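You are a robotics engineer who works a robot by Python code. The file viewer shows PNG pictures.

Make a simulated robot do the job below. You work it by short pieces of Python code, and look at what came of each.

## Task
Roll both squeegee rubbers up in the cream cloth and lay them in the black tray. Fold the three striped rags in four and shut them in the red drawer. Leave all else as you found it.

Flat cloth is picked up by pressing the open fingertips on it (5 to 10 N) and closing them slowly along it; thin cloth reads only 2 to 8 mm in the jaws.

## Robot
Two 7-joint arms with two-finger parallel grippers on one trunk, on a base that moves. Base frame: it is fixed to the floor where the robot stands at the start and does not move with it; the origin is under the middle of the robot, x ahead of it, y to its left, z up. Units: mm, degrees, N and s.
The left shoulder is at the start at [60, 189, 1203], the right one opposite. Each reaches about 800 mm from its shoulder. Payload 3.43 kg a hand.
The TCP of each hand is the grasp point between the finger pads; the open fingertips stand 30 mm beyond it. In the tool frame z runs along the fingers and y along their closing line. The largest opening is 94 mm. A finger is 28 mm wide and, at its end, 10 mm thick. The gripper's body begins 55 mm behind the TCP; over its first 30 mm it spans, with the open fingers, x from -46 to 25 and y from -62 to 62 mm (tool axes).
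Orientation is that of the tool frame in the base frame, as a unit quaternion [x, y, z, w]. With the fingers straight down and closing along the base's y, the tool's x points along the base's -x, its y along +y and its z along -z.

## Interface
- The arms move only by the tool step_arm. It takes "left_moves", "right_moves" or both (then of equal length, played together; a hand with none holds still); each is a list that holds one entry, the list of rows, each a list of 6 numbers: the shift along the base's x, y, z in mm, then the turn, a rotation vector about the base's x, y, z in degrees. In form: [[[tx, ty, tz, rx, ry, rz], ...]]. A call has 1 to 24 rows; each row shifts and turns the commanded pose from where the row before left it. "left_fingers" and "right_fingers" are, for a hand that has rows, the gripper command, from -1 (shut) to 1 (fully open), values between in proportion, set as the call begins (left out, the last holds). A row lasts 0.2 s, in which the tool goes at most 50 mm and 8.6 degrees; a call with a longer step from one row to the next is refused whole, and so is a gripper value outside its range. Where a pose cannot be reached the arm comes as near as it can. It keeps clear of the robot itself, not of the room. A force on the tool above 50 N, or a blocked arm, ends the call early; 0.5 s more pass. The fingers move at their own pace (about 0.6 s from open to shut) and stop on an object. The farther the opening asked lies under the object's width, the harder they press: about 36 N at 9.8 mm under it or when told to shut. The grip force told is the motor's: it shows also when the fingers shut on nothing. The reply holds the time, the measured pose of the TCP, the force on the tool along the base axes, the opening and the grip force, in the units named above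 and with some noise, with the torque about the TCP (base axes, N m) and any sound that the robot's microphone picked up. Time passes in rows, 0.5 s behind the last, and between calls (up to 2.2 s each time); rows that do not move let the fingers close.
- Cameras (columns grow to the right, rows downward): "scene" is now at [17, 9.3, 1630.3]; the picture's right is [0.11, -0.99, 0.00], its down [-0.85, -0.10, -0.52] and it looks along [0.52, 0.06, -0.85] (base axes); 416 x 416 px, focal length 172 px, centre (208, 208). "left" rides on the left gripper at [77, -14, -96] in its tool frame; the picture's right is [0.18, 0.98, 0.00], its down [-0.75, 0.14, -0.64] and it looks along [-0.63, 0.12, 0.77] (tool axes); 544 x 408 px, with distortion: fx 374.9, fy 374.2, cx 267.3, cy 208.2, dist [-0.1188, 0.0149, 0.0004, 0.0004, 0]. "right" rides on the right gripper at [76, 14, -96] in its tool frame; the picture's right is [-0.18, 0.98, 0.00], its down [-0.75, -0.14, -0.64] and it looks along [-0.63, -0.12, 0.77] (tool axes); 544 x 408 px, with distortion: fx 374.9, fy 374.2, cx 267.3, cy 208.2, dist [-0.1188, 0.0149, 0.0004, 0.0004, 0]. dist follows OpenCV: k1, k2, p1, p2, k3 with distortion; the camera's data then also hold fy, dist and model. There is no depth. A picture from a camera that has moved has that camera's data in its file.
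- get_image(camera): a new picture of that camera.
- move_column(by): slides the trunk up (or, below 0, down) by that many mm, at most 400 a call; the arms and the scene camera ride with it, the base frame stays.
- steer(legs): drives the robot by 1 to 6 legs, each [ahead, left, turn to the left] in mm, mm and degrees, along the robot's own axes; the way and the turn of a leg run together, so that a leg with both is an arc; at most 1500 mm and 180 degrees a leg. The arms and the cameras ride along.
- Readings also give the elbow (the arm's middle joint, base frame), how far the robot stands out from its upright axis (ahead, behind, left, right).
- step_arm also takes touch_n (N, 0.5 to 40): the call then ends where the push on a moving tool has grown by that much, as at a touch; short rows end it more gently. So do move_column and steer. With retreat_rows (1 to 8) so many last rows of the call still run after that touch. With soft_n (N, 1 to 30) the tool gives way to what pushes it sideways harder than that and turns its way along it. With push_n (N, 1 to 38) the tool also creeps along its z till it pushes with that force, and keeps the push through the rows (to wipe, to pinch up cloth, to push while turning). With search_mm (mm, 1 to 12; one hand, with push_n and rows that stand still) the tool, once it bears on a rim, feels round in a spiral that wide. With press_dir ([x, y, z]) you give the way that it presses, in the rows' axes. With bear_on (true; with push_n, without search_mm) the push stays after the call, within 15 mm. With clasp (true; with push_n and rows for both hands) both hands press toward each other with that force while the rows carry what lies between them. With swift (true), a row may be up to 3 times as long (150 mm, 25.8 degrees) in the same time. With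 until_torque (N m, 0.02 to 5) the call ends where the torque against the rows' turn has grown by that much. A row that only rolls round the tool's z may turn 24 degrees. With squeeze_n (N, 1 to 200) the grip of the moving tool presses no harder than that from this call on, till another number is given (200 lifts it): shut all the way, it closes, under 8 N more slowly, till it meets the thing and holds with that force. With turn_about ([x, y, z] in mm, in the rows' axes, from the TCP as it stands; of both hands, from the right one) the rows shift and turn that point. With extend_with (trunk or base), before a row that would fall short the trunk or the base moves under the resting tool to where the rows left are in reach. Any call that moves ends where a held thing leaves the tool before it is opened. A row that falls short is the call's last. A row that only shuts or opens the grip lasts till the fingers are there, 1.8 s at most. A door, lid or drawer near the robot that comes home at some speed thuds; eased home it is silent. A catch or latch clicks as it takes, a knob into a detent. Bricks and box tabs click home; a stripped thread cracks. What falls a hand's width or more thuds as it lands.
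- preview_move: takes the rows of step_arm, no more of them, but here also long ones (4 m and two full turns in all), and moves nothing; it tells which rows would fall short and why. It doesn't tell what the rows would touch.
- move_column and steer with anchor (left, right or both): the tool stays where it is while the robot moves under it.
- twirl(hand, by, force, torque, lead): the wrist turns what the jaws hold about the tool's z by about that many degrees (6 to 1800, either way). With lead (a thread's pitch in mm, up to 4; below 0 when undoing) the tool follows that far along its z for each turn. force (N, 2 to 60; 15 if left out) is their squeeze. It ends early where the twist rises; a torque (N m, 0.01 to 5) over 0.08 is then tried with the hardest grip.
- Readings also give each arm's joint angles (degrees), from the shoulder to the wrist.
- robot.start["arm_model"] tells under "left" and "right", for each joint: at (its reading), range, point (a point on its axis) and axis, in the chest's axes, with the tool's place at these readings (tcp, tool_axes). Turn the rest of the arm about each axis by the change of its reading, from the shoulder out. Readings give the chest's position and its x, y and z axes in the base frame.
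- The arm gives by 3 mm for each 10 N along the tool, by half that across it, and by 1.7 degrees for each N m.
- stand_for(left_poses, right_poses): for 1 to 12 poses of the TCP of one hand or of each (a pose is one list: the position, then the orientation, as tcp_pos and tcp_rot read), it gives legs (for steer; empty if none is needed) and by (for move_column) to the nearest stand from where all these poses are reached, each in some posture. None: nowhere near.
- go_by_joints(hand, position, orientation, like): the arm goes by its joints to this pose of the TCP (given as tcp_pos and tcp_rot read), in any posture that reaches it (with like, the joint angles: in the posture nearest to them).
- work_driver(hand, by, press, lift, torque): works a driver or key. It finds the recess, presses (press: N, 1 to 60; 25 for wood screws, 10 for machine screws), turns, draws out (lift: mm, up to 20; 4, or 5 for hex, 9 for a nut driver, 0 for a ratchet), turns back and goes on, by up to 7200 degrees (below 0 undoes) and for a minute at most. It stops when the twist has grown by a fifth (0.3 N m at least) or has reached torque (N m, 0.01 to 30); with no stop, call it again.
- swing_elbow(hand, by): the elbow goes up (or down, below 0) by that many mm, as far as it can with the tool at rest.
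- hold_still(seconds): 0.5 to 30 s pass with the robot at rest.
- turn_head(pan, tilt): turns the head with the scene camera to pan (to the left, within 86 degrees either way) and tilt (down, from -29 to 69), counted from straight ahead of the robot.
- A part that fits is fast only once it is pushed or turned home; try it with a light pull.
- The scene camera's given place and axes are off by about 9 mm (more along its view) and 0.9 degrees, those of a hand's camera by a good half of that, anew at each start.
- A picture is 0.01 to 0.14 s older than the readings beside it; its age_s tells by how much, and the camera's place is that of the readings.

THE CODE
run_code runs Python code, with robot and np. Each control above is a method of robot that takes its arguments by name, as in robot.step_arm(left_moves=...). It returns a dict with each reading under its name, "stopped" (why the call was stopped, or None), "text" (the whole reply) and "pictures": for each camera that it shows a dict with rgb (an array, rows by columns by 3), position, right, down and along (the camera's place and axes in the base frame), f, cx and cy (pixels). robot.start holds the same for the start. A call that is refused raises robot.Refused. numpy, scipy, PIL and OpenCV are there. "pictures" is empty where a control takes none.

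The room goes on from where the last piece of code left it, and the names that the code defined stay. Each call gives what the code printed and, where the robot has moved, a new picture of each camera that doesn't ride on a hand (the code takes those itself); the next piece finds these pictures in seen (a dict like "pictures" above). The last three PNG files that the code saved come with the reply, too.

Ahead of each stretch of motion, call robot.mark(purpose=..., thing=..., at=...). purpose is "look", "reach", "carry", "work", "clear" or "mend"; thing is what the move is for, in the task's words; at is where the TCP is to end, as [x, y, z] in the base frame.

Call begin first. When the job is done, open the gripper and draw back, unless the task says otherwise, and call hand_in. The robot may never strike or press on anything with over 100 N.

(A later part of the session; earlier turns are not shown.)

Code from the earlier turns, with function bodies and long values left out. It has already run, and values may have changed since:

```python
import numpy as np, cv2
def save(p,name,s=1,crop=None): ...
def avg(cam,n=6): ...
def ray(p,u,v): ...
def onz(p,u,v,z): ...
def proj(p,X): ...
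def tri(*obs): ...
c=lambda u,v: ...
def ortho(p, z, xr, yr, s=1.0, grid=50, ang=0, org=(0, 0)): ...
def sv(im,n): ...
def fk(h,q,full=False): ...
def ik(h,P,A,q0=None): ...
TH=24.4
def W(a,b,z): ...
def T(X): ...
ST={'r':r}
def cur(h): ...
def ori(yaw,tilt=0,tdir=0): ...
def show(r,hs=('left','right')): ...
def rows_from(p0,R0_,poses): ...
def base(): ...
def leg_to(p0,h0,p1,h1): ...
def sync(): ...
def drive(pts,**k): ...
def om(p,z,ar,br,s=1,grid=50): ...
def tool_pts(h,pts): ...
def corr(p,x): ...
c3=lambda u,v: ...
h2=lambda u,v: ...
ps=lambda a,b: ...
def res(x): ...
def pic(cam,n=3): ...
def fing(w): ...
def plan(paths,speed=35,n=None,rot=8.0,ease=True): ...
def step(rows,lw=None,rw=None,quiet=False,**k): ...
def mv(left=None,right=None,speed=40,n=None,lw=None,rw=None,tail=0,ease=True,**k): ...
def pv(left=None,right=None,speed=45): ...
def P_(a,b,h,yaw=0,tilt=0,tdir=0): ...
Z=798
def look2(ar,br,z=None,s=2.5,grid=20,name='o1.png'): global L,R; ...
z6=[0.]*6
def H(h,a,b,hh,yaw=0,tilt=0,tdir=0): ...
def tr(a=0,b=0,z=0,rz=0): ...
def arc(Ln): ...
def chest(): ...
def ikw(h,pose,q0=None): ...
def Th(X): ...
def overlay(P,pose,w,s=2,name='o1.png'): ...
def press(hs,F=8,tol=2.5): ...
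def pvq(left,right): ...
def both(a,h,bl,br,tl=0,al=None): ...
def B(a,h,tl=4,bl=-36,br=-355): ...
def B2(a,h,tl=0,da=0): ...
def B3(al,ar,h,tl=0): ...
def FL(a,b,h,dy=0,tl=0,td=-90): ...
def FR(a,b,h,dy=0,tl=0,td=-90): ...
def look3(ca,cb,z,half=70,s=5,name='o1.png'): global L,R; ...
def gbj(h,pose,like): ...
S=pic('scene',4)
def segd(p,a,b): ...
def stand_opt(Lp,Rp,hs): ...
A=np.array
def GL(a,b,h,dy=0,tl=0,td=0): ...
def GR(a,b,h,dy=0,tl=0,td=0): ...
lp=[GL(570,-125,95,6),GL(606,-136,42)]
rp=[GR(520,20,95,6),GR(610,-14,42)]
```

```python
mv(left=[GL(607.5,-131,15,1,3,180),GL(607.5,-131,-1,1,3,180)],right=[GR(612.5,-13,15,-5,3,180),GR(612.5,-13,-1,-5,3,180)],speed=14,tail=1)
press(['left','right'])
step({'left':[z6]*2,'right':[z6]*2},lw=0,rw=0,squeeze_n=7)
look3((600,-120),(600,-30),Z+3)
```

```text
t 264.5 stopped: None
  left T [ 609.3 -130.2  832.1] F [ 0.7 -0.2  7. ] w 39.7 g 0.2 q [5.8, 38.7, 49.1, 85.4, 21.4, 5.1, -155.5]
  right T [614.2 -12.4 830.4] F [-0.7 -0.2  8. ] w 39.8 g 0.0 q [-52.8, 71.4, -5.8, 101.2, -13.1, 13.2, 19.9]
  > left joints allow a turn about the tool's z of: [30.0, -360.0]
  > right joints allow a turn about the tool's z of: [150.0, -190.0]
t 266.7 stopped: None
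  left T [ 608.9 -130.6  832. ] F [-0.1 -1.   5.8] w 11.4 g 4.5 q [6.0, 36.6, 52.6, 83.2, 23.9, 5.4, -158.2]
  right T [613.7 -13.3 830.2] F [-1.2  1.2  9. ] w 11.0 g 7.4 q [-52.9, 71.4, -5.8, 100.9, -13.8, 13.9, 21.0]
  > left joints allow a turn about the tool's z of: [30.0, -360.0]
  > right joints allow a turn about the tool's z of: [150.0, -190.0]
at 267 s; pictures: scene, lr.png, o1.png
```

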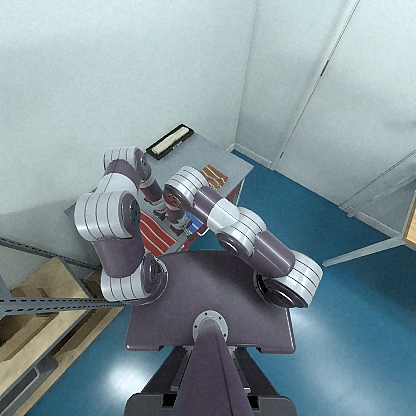

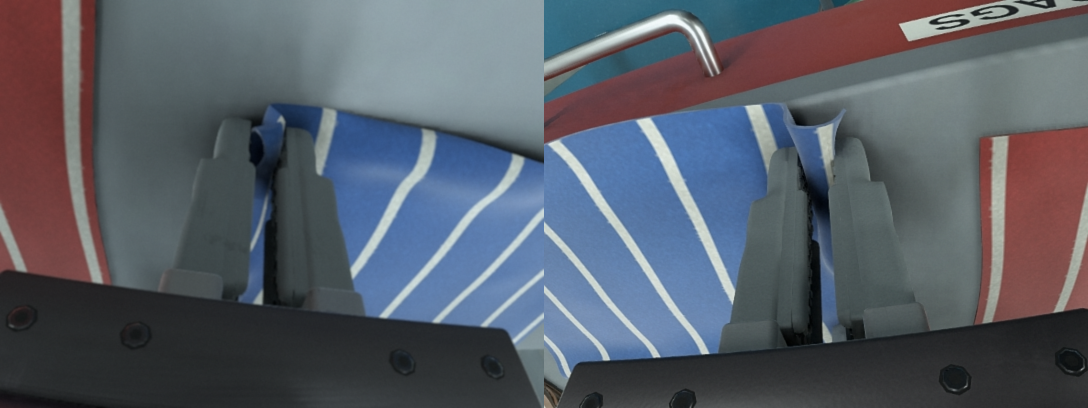

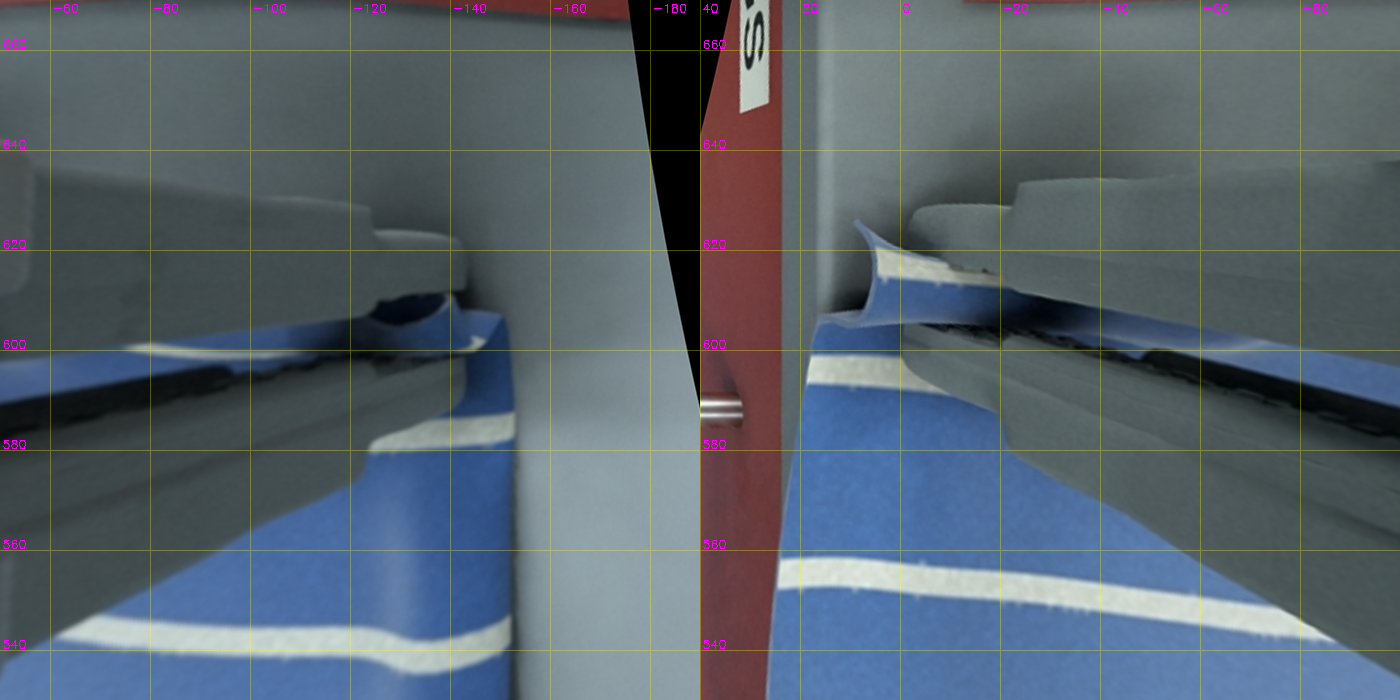

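```python
step({'left':[z6]*2,'right':[z6]*2},lw=0,rw=0,squeeze_n=15)
if min(ST['r']['left_width'],ST['r']['right_width'])>1.5:
    robot.mark(purpose='work',thing='blue striped rag, second fold',at=W(425,-13,Z+42).tolist())
    lp=[GL(602,-132,32,1,2,180),GL(568,-134,72,0),GL(512,-135,90,-1)]; rp=[GR(607,-14,32,-4,2,180),GR(573,-15,72,-3),GR(518,-15,90,-2)]
    mv(left=lp,right=rp,speed=24)
    look2((360,560),(-200,50),z=Z+3,s=3.2)
```

```text
t 267.5 stopped: None
  left T [ 609.8 -130.4  832.1] F [ 1.9 -0.3  9.3] w 7.8 g 15.9 q [6.0, 36.9, 52.1, 83.4, 23.5, 5.5, -157.9]
  right T [613.9 -13.1 830.3] F [ 0.1 -0.4  7.6] w 10.6 g 13.6 q [-52.7, 71.3, -5.7, 101.2, -13.2, 13.1, 20.4]
  > left joints allow a turn about the tool's z of: [30.0, -360.0]
  > right joints allow a turn about the tool's z of: [150.0, -190.0]
t 269.4 stopped: None
  left T [ 510.6 -134.6  918.8] F [1.  1.6 0.5] w 4.5 g 16.5 q [-4.6, 40.2, 28.4, 85.6, -0.2, 26.3, -125.4]
  right T [516.7 -14.2 915.3] F [-0.5 -2.4 -0.8] w 10.2 g 12.7 q [-37.9, 59.1, -7.4, 106.1, 0.4, 22.2, -11.1]
  > left joints allow a turn about the tool's z of: [40.0, -290.0]
  > right joints allow a turn about the tool's z of: [180.0, -160.0]
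at 269 s; pictures: scene, lr.png, o1.png
```

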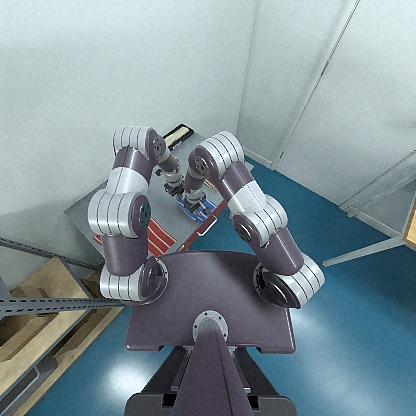

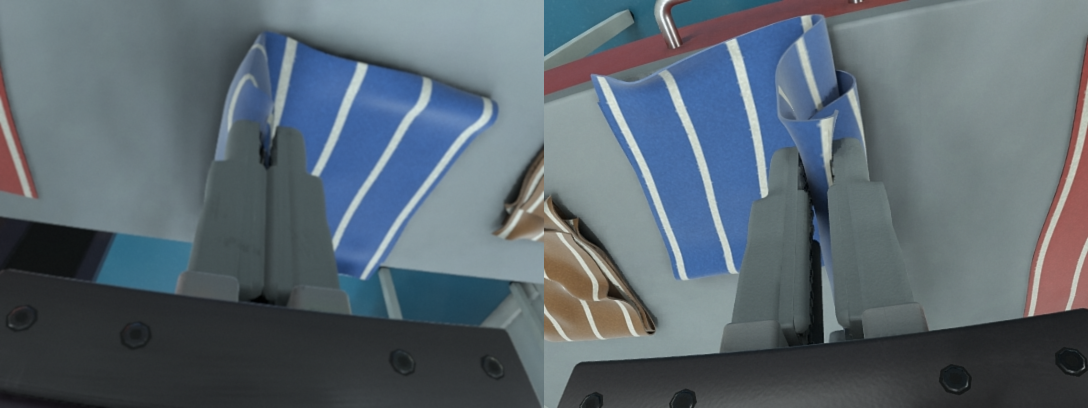

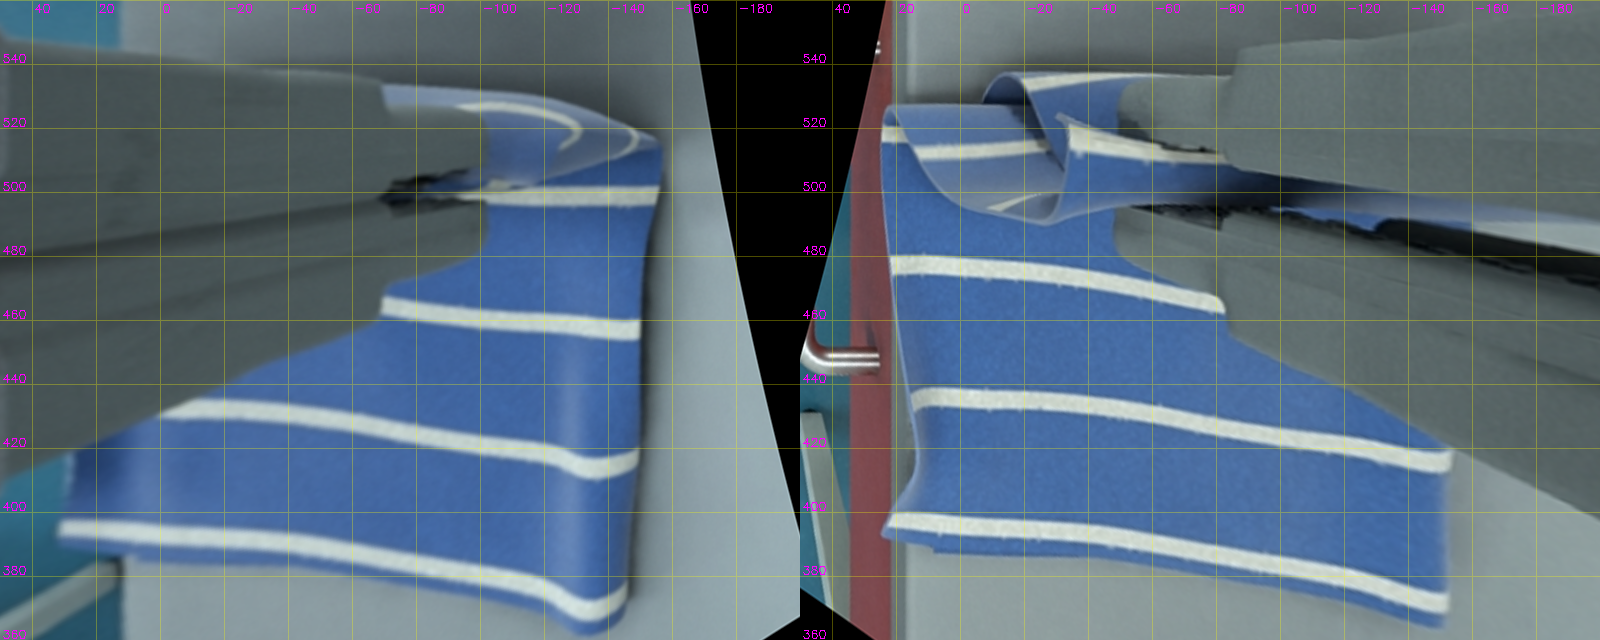

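```python
lp=[GL(458,-132,76,-4),GL(422,-130,42,-6),GL(409,-129,11,-7)]; rp=[GR(470,-14,76,-4),GR(437,-13,42,-6),GR(424,-12,11,-7)]
pv(left=lp,right=rp)
mv(left=lp,right=rp,speed=22)
step({'left':[tr(0,0,.5),z6],'right':[tr(0,0,.5),z6]},lw=34,rw=34)
look2((340,540),(-200,50),z=Z+6,s=3.2)
```

```text
5 every row is in reach
t 272.2 stopped: None
  left T [ 410.3 -130.1  841.4] F [0.2 0.5 0.9] w 4.5 g 16.1 q [-11.7, 66.6, 18.8, 58.9, -0.3, 35.4, -124.2]
  right T [425.  -11.8 838.6] F [-0.3 -1.1 -0.4] w 10.2 g 12.6 q [-26.4, 72.8, -6.0, 91.7, -0.9, 21.2, -16.5]
  > left joints allow a turn about the tool's z of: [40.0, -290.0]
  > right joints allow a turn about the tool's z of: [190.0, -150.0]
t 277.6 stopped: None
  left T [ 410.  -130.   841.3] F [ 0.3 -0.   0.4] w 34.6 g 0.0 q [-11.7, 66.7, 18.7, 58.7, -0.2, 35.6, -124.6]
  right T [424.9 -11.6 838.8] F [-0.2  0.1 -0.4] w 34.2 g 0.0 q [-26.4, 72.7, -6.0, 91.8, -0.9, 21.3, -16.6]
  > left joints allow a turn about the tool's z of: [40.0, -290.0]
  > right joints allow a turn about the tool's z of: [190.0, -150.0]
at 278 s; pictures: scene, lr.png, o1.png
```

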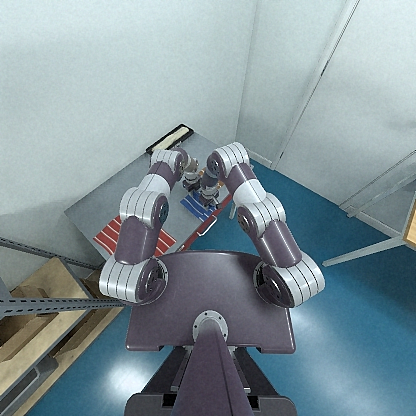

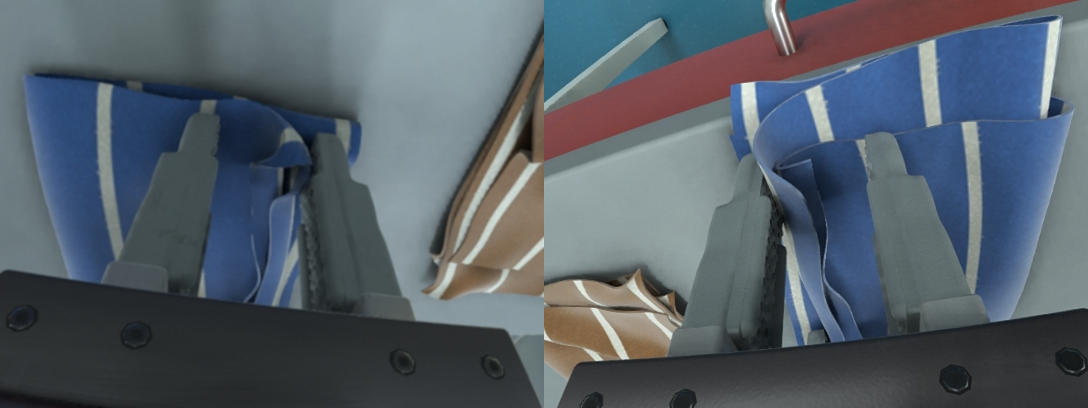

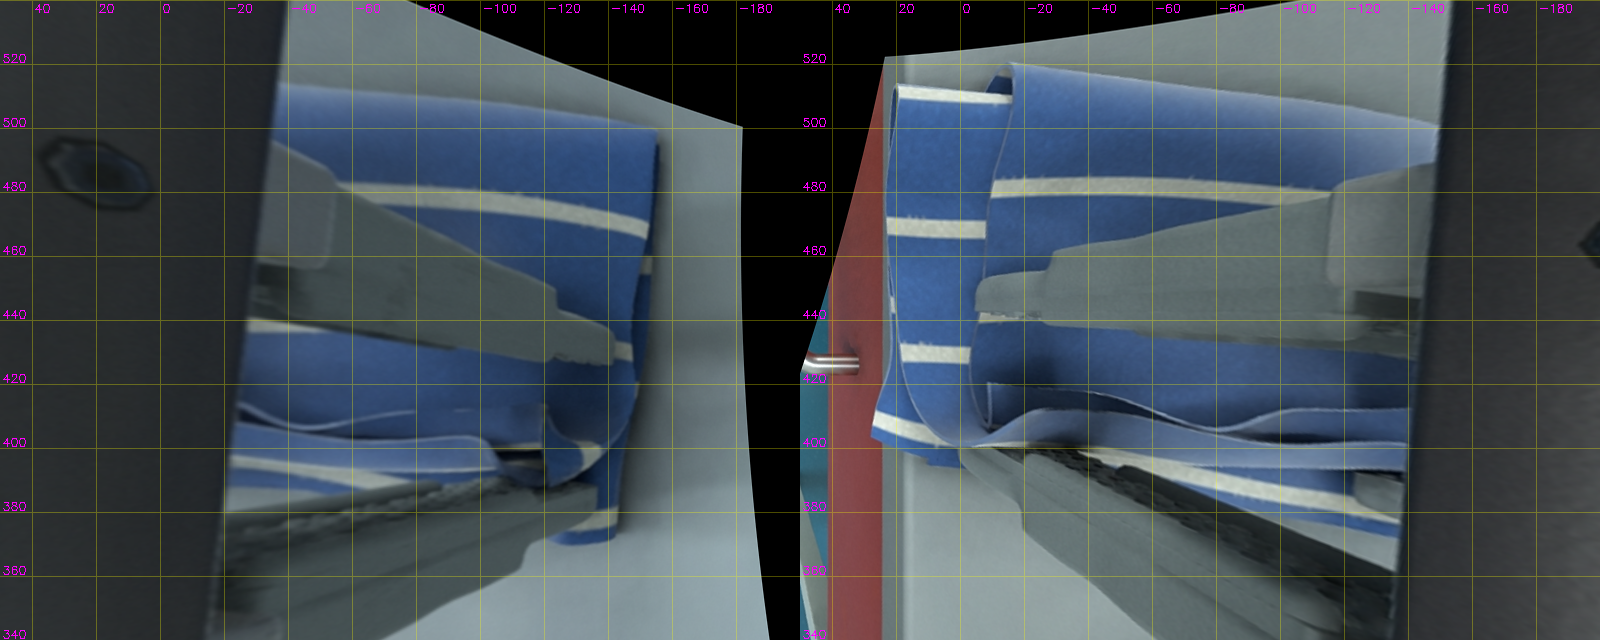

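```python
lp=[GL(388,-126.5,12,-7),GL(366,-124,11,-7)]; rp=[GR(402,-9.5,12,-7),GR(380,-7,11,-7)]
pv(left=lp,right=rp)
robot.mark(purpose='work',thing='blue striped rag, smooth the hem',at=rp[-1][0].tolist())
mv(left=lp,right=rp,speed=12)
look2((320,540),(-200,50),z=Z+6,s=3.2)
```

```text
2 every row is in reach
t 279.1 stopped: None
  left T [ 365.9 -124.1  842.1] F [ 0.6 -0.3  0.1] w 34.6 g 0.1 q [-14.5, 76.3, 11.4, 47.2, -0.2, 44.9, -121.9]
  right T [380.2  -6.8 839.2] F [-0.  -0.1 -0.8] w 34.2 g 0.1 q [-21.0, 74.5, -6.8, 87.5, -0.6, 24.6, -22.2]
  > left joints allow a turn about the tool's z of: [50.0, -290.0]
  > right joints allow a turn about the tool's z of: [190.0, -150.0]
at 279 s; pictures: scene, lr.png, o1.png
```

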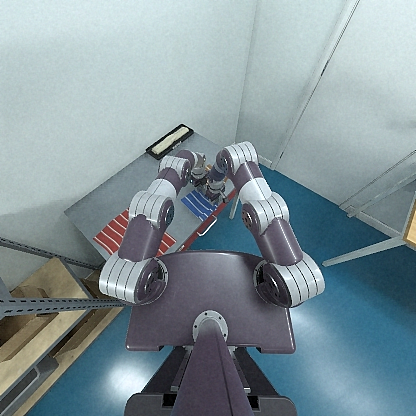

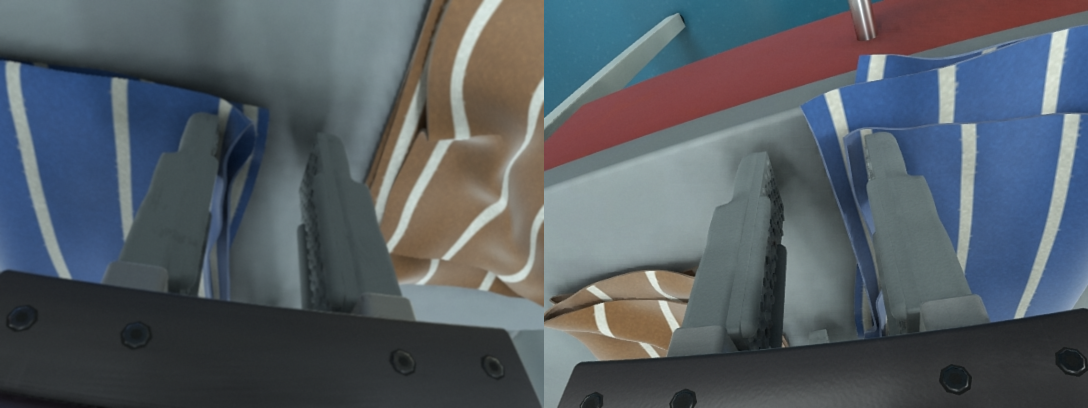

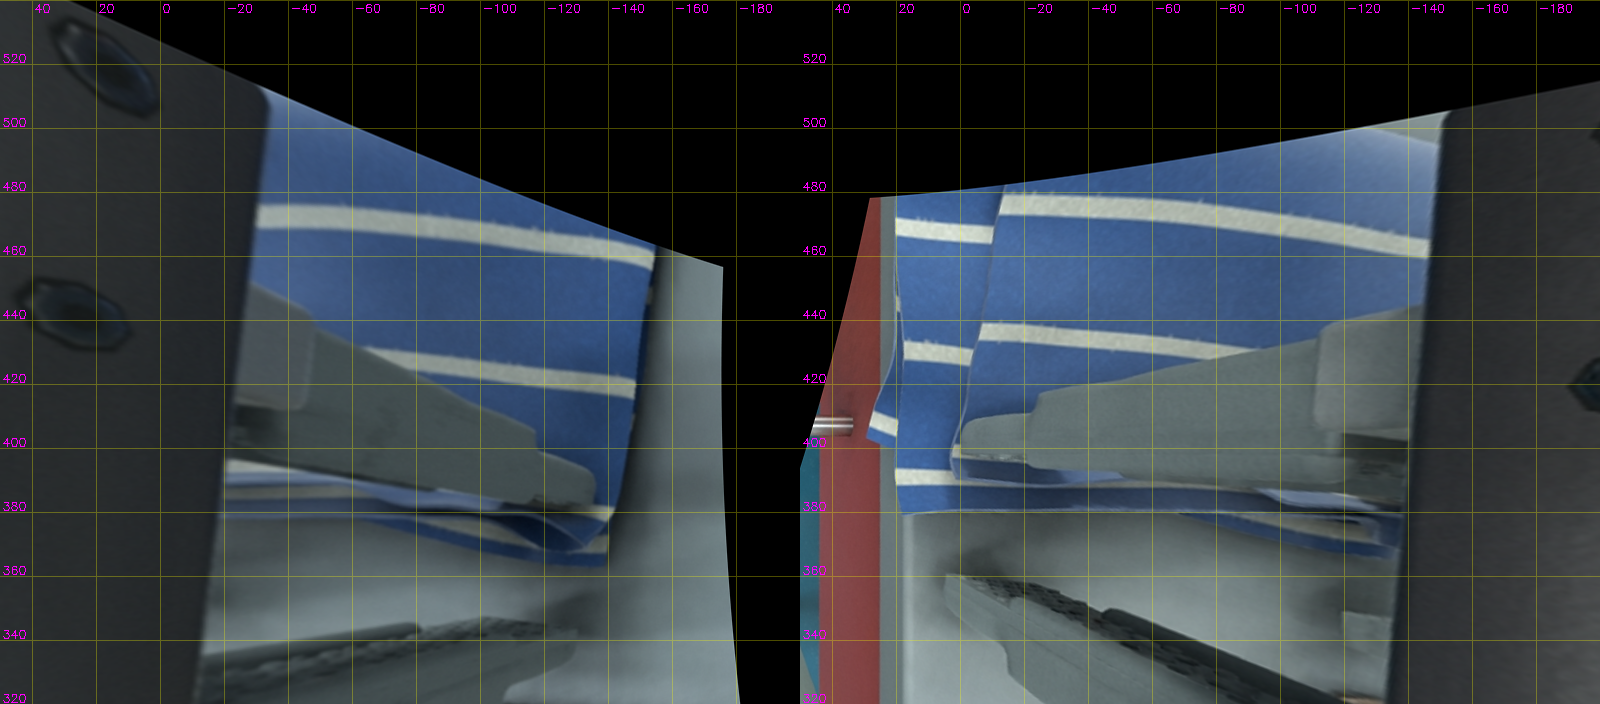

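```python
mv(left=[GL(356,-123,10,-7)],right=[GR(370,-6,10,-7)],n=2,lw=16,rw=16)
robot.mark(purpose='clear',thing='blue striped rag',at=W(400,90,Z+130).tolist())
c0,h0=base(); c0=T(c0)[:2]; hd=h0-TH
f_=A([np.cos(np.radians(hd)),np.sin(np.radians(hd))]); l_=A([-f_[1],f_[0]])
pl,pr=c0+450*f_+112*l_,c0+450*f_-112*l_
mv(left=[GL(362,-123,45,-5),H('left',*pl,105,hd-90)],right=[GR(368,-2,45,-5),H('right',*pr,105,hd+90)],speed=40,lw=34,rw=34)
S=pic('scene',4); sv(om(S,Z+8,(160,560),(-260,50),2.5,20),'o2.png')
robot.mark(purpose='reach',thing='far corners of the red striped rag',at=W(690,-345,Z+32).tolist())
drive([(797,243,-90)])
S=pic('scene',4); sv(om(S,Z+2,(620,980),(-420,40),2.2,20),'o1.png')
```

```text
t 281.0 stopped: None
  left T [ 356.  -122.8  839.6] F [ 0.5 -0.4  0.1] w 15.5 g 0.1 q [-15.1, 79.5, 9.3, 43.7, -0.3, 47.2, -120.8]
  right T [370.2  -7.3 837.9] F [-0.2  0.2 -0.3] w 15.4 g 0.0 q [-19.8, 75.6, -7.2, 85.4, 0.5, 26.2, -24.1]
  > left joints allow a turn about the tool's z of: [50.0, -290.0]
  > right joints allow a turn about the tool's z of: [190.0, -150.0]
t 283.1 stopped: None
  left T [503.1 -88.3 935.7] F [0.7 0.  0.4] w 33.4 g 0.0 q [-10.6, 34.1, 30.6, 90.7, 0.2, 24.1, -79.7]
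  right T [360.3  85.  933.1] F [-0.3 -0.1 -0.3] w 34.4 g 0.1 q [-11.7, 51.9, -2.7, 110.6, 0.4, 19.9, -78.6]
  > left joints allow a turn about the tool's z of: [90.0, -250.0]
  > right joints allow a turn about the tool's z of: [250.0, -90.0]
t 289.2 stopped: stopped in leg 1: the robot was blocked (the scanner: something stands in the base's way); the commanded pose is now the measured one
  left T [ 742.9 -202.2  936.1] F [0.5 0.1 0.2] w 33.4 g 0.0 q [-10.5, 34.2, 30.6, 90.7, 0.2, 24.2, -79.9]
  right T [ 530.9 -126.9  933.2] F [-0.1 -0.  -0.5] w 34.4 g 0.1 q [-11.8, 51.9, -2.7, 110.6, 0.3, 19.9, -78.3]
  > stops so far: 1
  > stopped in leg 1: the robot was blocked (the scanner: something stands in the base's way); the commanded pose is now the measured one
base [778.9 261.5   0. ] -109.6
at 289 s; pictures: scene, o2.png, o1.png
```

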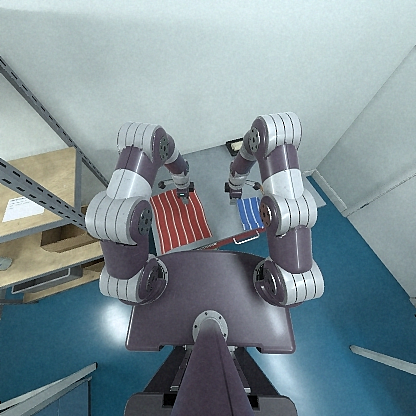

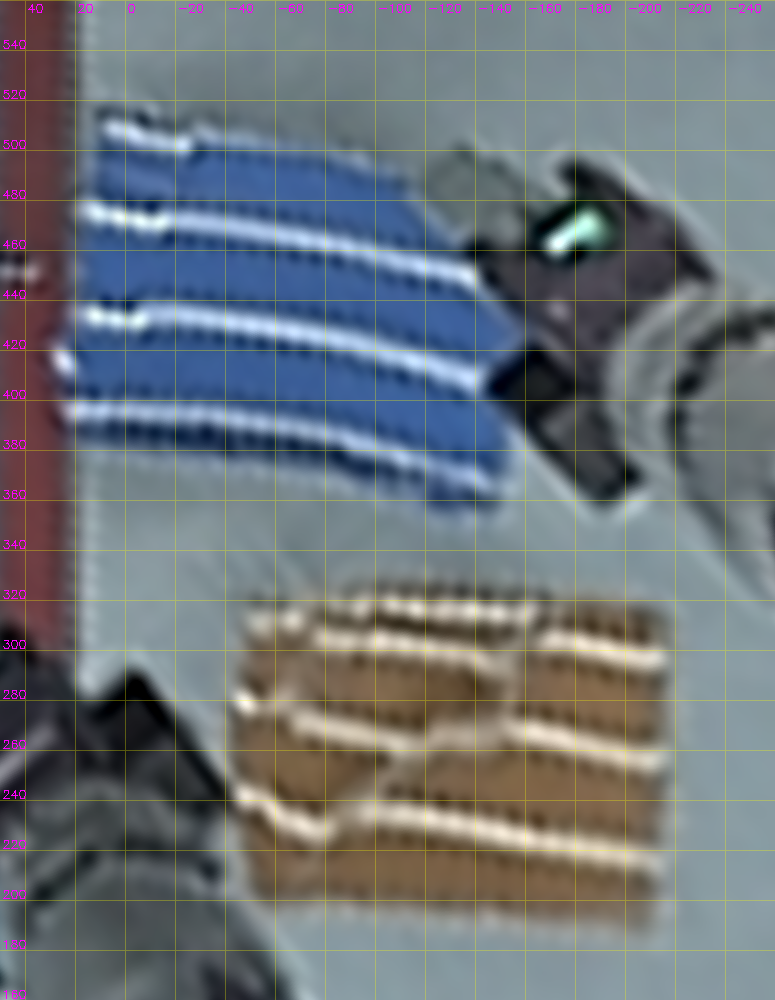

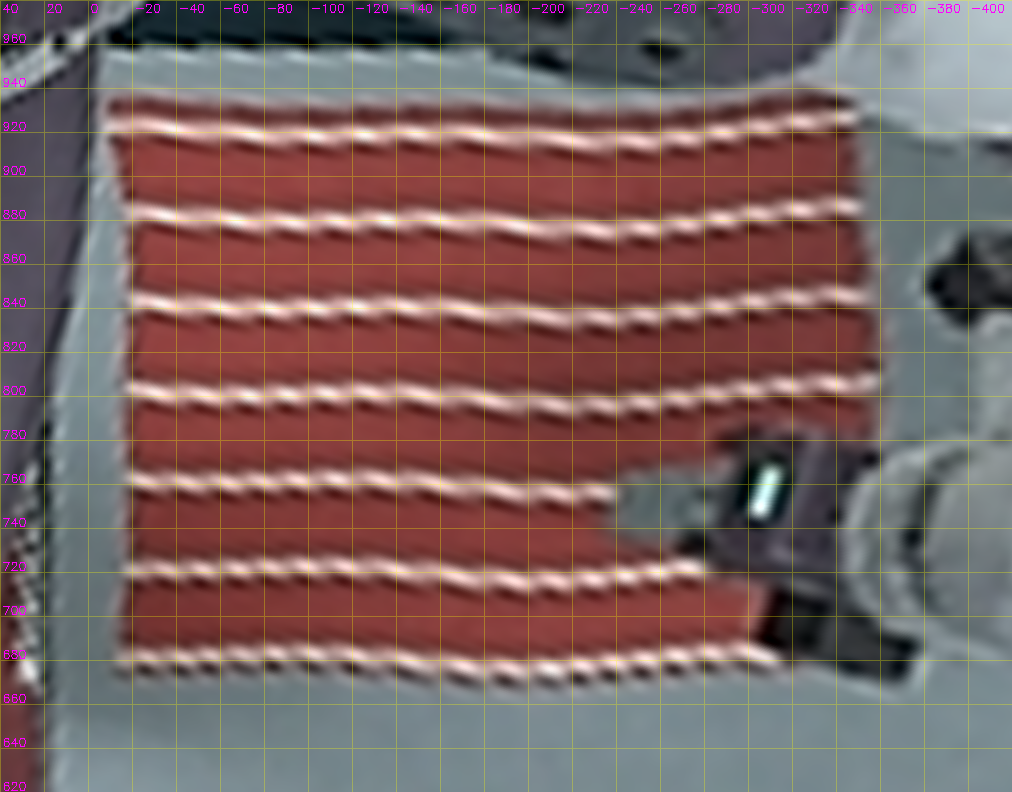

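```python
rr=drive([(800,285,-90),(802,252,-90)])
if not rr['stopped']:
    lp=[FL(914,-270,85),FL(914,-332,40)]; rp=[FR(695,-270,85),FR(697,-332,40)]
    pv(left=lp+[FL(914,-334,0,0,2,90)],right=rp+[FR(697,-334,0,0,2,90)])
    mv(left=lp,right=rp,speed=40,lw=28,rw=28)
    look3((900,-330),(715,-330),Z+2)
```

```text
t 291.8 stopped: stopped in leg 1: the robot was blocked (base on something outside, ahead, 0.03 m up); the commanded pose is now the measured one
  left T [ 736.5 -202.9  936.3] F [0.2 0.  0.3] w 33.4 g 0.0 q [-10.5, 34.2, 30.5, 90.6, 0.3, 24.3, -79.9]
  right T [ 525.7 -124.9  933.3] F [-0.6 -0.1 -0.8] w 34.4 g 0.1 q [-11.8, 51.9, -2.7, 110.6, 0.3, 19.9, -78.3]
  > stops so far: 2
  > stopped in leg 1: the robot was blocked (base on something outside, ahead, 0.03 m up); the commanded pose is now the measured one
base [782.1 261.8   0. ] -110.1
at 292 s; pictures: scene
```

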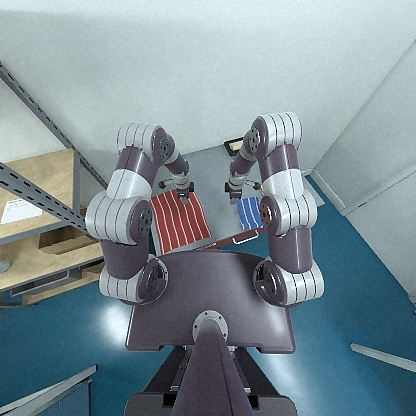

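```python
robot.mark(purpose='mend',thing='stand for the red striped rag',at=W(690,-200,Z+135).tolist())
rr=drive([(780,325,-110),(802,325,-90),(802,255,-90)])
if not rr['stopped']:
    robot.mark(purpose='reach',thing='far corners of the red striped rag',at=W(697,-334,Z+32).tolist())
    lp=[FL(914,-270,85),FL(914,-332,40)]; rp=[FR(695,-270,85),FR(697,-332,40)]
    pv(left=lp+[FL(914,-334,0,0,2,90)],right=rp+[FR(697,-334,0,0,2,90)])
    mv(left=lp,right=rp,speed=40,lw=28,rw=28)
    look3((900,-330),(715,-330),Z+2)
```

```text
t 295.1 stopped: None
  left T [ 918.1 -194.2  936.6] F [ 0.  -0.2  0.5] w 33.4 g 0.1 q [-10.5, 34.0, 30.6, 90.8, 0.2, 24.2, -79.9]
  right T [ 693.3 -193.8  933.5] F [-0.7  0.3 -0.3] w 34.4 g 0.1 q [-11.8, 51.8, -2.6, 110.8, 0.3, 19.8, -78.3]
  > stops so far: 2
base [802.8 253.9   0. ] -90.1
6 every row is in reach
t 296.6 stopped: None
  left T [ 914.9 -331.8  870.6] F [0.3 0.3 0. ] w 29.4 g 0.0 q [-8.2, 70.4, 13.3, 50.9, 0.2, 45.4, -82.2]
  right T [ 697.2 -332.5  867.4] F [-0.4 -0.1 -0.4] w 27.4 g 0.1 q [-9.2, 81.7, -10.3, 65.1, 0.1, 43.3, -80.7]
  > left joints allow a turn about the tool's z of: [90.0, -250.0]
  > right joints allow a turn about the tool's z of: [250.0, -90.0]
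  > stops so far: 2
at 297 s; pictures: scene, lr.png, o1.png
```

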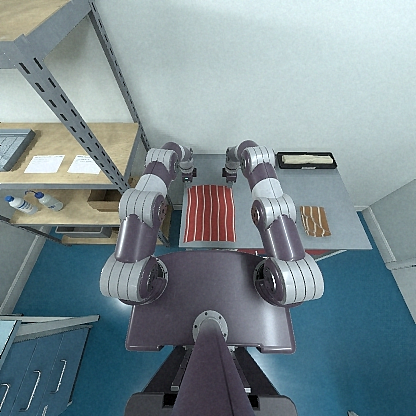

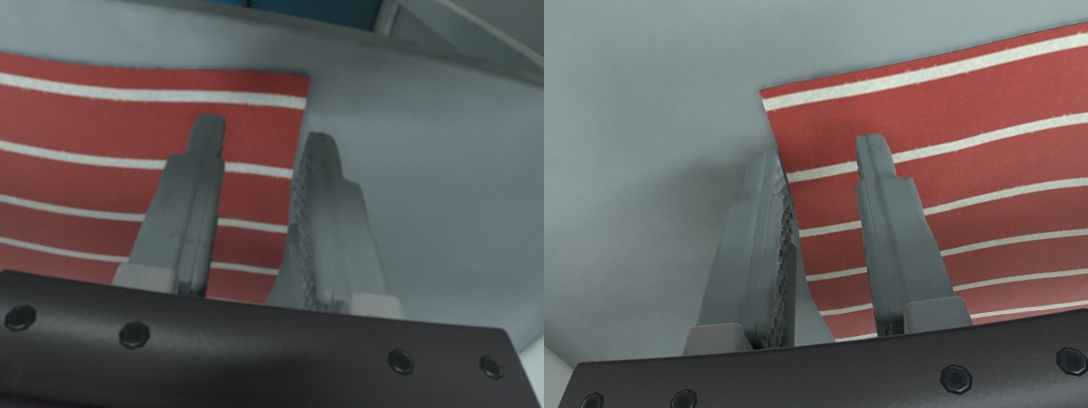

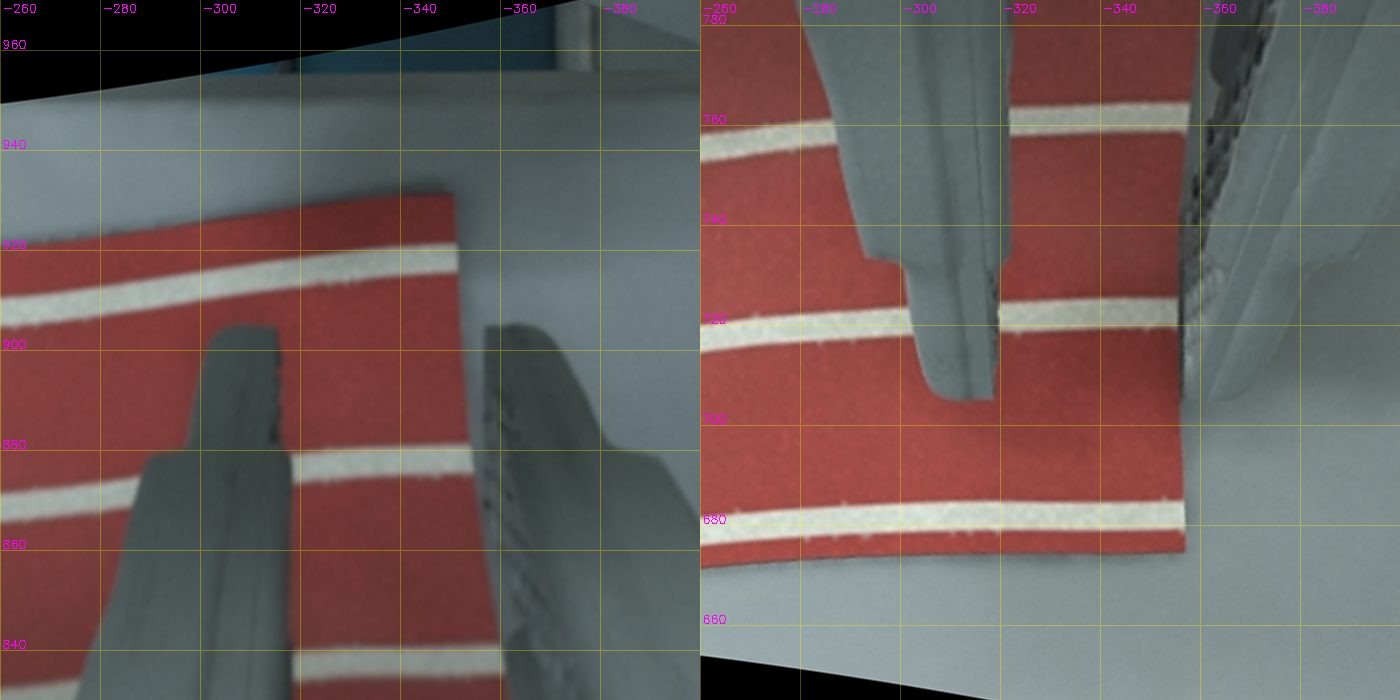

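```python
mv(left=[FL(913,-340,14,3,2,90),FL(913,-340,-2.2,3,2,90)],right=[FR(692.5,-344,14,0,2,90),FR(692.5,-344,-2.2,0,2,90)],speed=14,tail=1,lw=32,rw=32)
press(['left','right'])
step({'left':[z6]*2,'right':[z6]*2},lw=0,rw=0,squeeze_n=7)
look3((900,-330),(715,-330),Z+2)
```

```text
t 297.8 stopped: None
  left T [ 912.  -341.7  830.9] F [ 0.9 -0.3  4.7] w 32.5 g 0.0 q [-8.2, 84.0, 7.3, 38.9, 0.4, 51.3, -79.1]
  right T [ 692.6 -345.4  828.7] F [-0.8 -0.2  4.2] w 32.3 g 0.2 q [-8.3, 94.7, -12.2, 47.1, 0.4, 52.5, -82.1]
  > left joints allow a turn about the tool's z of: [90.0, -250.0]
  > right joints allow a turn about the tool's z of: [250.0, -90.0]
  > stops so far: 2
t 298.3 stopped: None
  left T [ 912.  -341.9  830.8] F [1.  0.4 8.9] w 32.6 g 0.2 q [-8.2, 84.8, 6.7, 38.1, 0.3, 52.0, -79.1]
  right T [ 692.5 -345.4  828.6] F [-0.6  0.4  7.9] w 32.5 g 0.7 q [-8.3, 95.3, -12.4, 46.1, 0.3, 53.2, -82.0]
  > left joints allow a turn about the tool's z of: [90.0, -250.0]
  > right joints allow a turn about the tool's z of: [250.0, -90.0]
  > stops so far: 2
t 300.8 stopped: None
  left T [ 912.  -343.   831.2] F [-1.3  0.7  8. ] w 7.0 g 4.0 q [-8.2, 85.4, 6.1, 37.4, 0.5, 53.0, -79.1]
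  right T [ 692.9 -345.9  829.2] F [1.  1.1 8.5] w 3.2 g 5.2 q [-8.3, 95.1, -12.4, 46.2, 0.6, 53.2, -82.2]
  > left joints allow a turn about the tool's z of: [90.0, -250.0]
  > right joints allow a turn about the tool's z of: [250.0, -90.0]
  > stops so far: 2
at 301 s; pictures: scene, lr.png, o1.png
```

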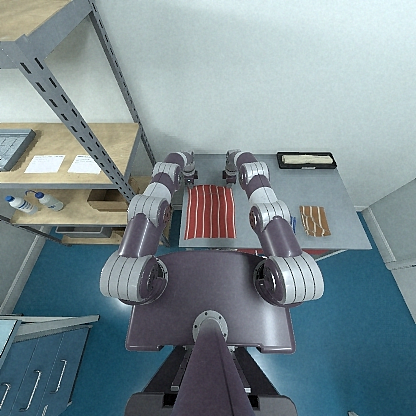

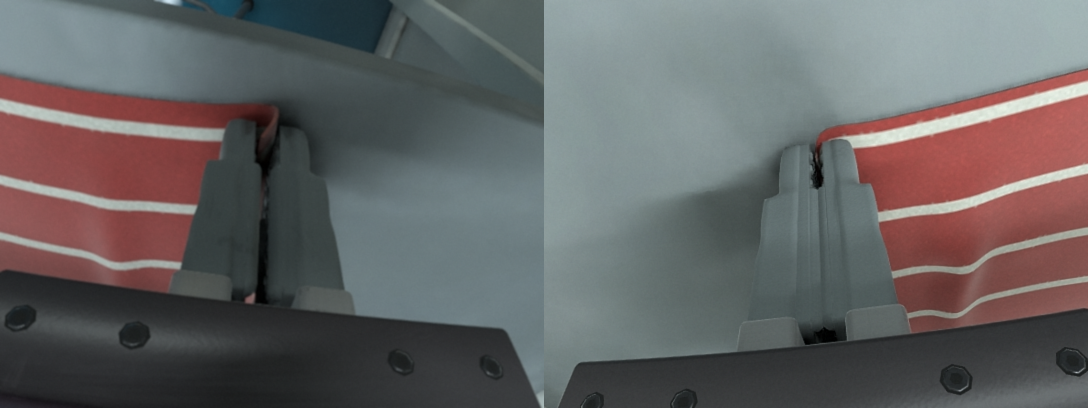

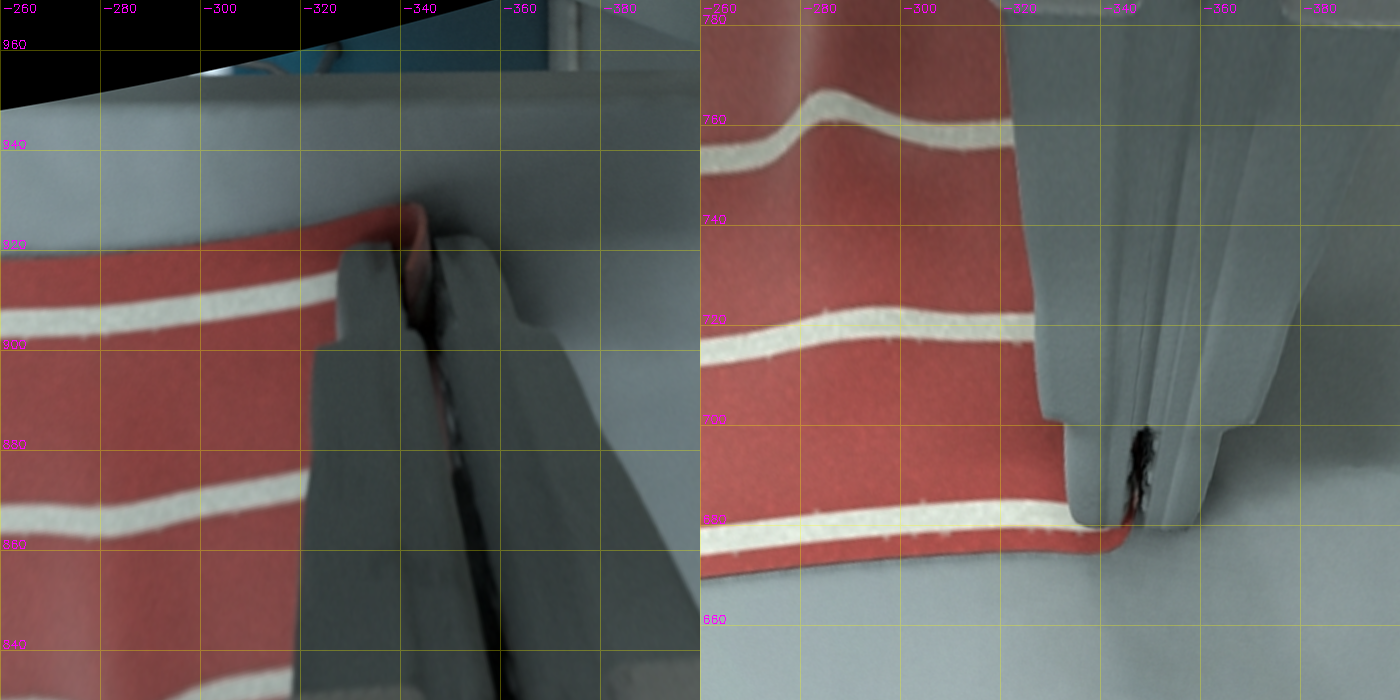

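```python
step({'left':[z6]*2,'right':[z6]*2},lw=0,rw=0,squeeze_n=12)
if min(ST['r']['left_width'],ST['r']['right_width'])>1.5:
    robot.mark(purpose='work',thing='red striped rag, first fold',at=W(692,-55,Z+38).tolist())
    mv(left=[FL(912,-333,42,3,1,90),FL(912,-298,98,2),FL(912,-243,132,1)],right=[FR(692,-336,42,0,1,90),FR(692,-301,98),FR(692,-246,132)],speed=30)
    drive([(803,352,-90)])
    look3((880,-80),(730,-80),Z+2,half=90,s=4)
```

```text
t 301.3 stopped: None
  left T [ 912.1 -343.2  831.4] F [-2.2 -0.2  8.4] w 2.6 g 15.1 q [-8.1, 85.2, 6.3, 37.6, 0.5, 52.6, -79.1]
  right T [ 693.2 -346.   829.2] F [1.9 0.7 7.6] w 2.1 g 35.6 q [-8.4, 95.0, -12.3, 46.2, 0.2, 53.2, -81.8]
  > left joints allow a turn about the tool's z of: [90.0, -250.0]
  > right joints allow a turn about the tool's z of: [250.0, -90.0]
  > stops so far: 2
t 303.2 stopped: None
  left T [ 912.4 -241.9  958.4] F [-1.3  0.3  0.1] w 1.9 g 13.8 q [-10.2, 38.8, 25.6, 80.8, -0.1, 34.8, -78.5]
  right T [ 691.7 -245.7  956.5] F [ 1.7 -0.1 -0.7] w 2.6 g 11.6 q [-10.1, 53.4, -2.7, 97.7, 0.5, 31.5, -80.4]
  > left joints allow a turn about the tool's z of: [90.0, -250.0]
  > right joints allow a turn about the tool's z of: [250.0, -90.0]
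  > stops so far: 2
t 304.8 stopped: None
  left T [ 911.9 -140.6  959.6] F [-1.4 -0.2  0.4] w 1.9 g 14.1 q [-10.3, 38.7, 25.6, 81.0, -0.1, 34.8, -78.5]
  right T [ 691.2 -144.6  957. ] F [ 1.6 -0.1 -0.5] w 2.6 g 12.6 q [-10.1, 53.2, -2.6, 98.0, 0.5, 31.2, -80.4]
  > stops so far: 2
base [800.1 351.4   0. ] -90.0
at 305 s; pictures: scene, lr.png, o1.png
```

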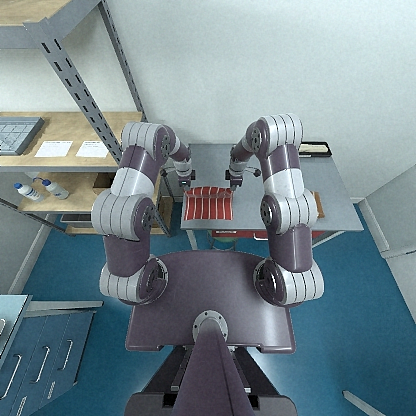

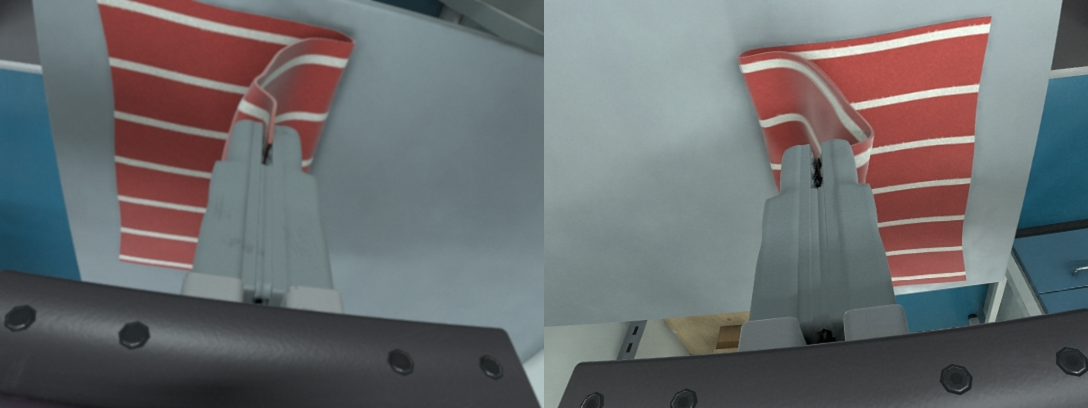

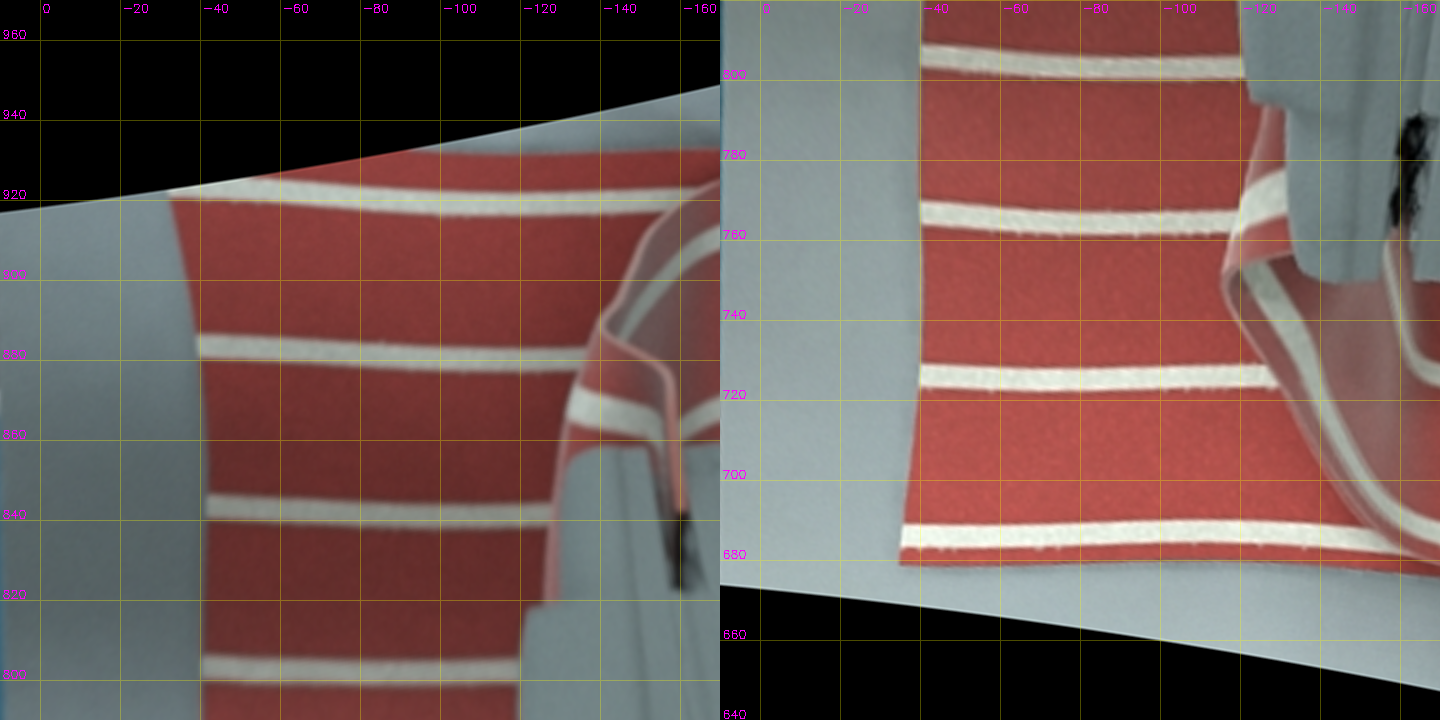

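```python
show(ST['r'])
lp=[FL(915,-97,88,0),FL(917,-68,42,0),FL(917,-61,8,0)]; rp=[FR(695,-101,88),FR(697,-72,42),FR(697.5,-65,8)]
pv(left=lp,right=rp)
robot.mark(purpose='work',thing='red striped rag, first fold',at=rp[-1][0].tolist())
mv(left=lp,right=rp,speed=26)
step({'left':[tr(0,0,.5),z6],'right':[tr(0,0,.5),z6]},lw=26,rw=26)
look3((895,-80),(720,-80),Z+3,half=80,s=4)
```

```text
t 304.8 stopped: None
  left T [ 911.9 -140.6  959.6] F [-1.4 -0.2  0.4] w 1.9 g 14.1 q [-10.3, 38.7, 25.6, 81.0, -0.1, 34.8, -78.5]
  right T [ 691.2 -144.6  957. ] F [ 1.6 -0.1 -0.5] w 2.6 g 12.6 q [-10.1, 53.2, -2.6, 98.0, 0.5, 31.2, -80.4]
  > stops so far: 2
5 every row is in reach
t 307.4 stopped: None
  left T [916.6 -62.3 838.2] F [-0.  -0.3  1. ] w 1.9 g 13.9 q [-11.7, 45.2, 37.8, 85.7, 0.2, 11.5, -78.4]
  right T [698.2 -66.3 834.9] F [ 0.6 -0.3  0.3] w 2.6 g 12.5 q [-13.4, 61.1, 8.5, 103.6, 2.0, 6.5, -78.7]
  > left joints allow a turn about the tool's z of: [90.0, -250.0]
  > right joints allow a turn about the tool's z of: [250.0, -100.0]
  > stops so far: 2
t 308.1 stopped: None
  left T [916.7 -62.9 837.9] F [0.5 0.2 0.5] w 25.9 g 0.1 q [-11.7, 45.2, 37.8, 85.7, 0.1, 11.3, -78.4]
  right T [698.3 -66.3 835.3] F [-0.4 -0.1 -0.2] w 26.6 g 0.1 q [-13.5, 61.2, 8.2, 103.7, -0.3, 6.8, -76.3]
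  > left joints allow a turn about the tool's z of: [90.0, -250.0]
  > right joints allow a turn about the tool's z of: [250.0, -100.0]
  > stops so far: 2
at 308 s; pictures: scene, lr.png, o1.png
```

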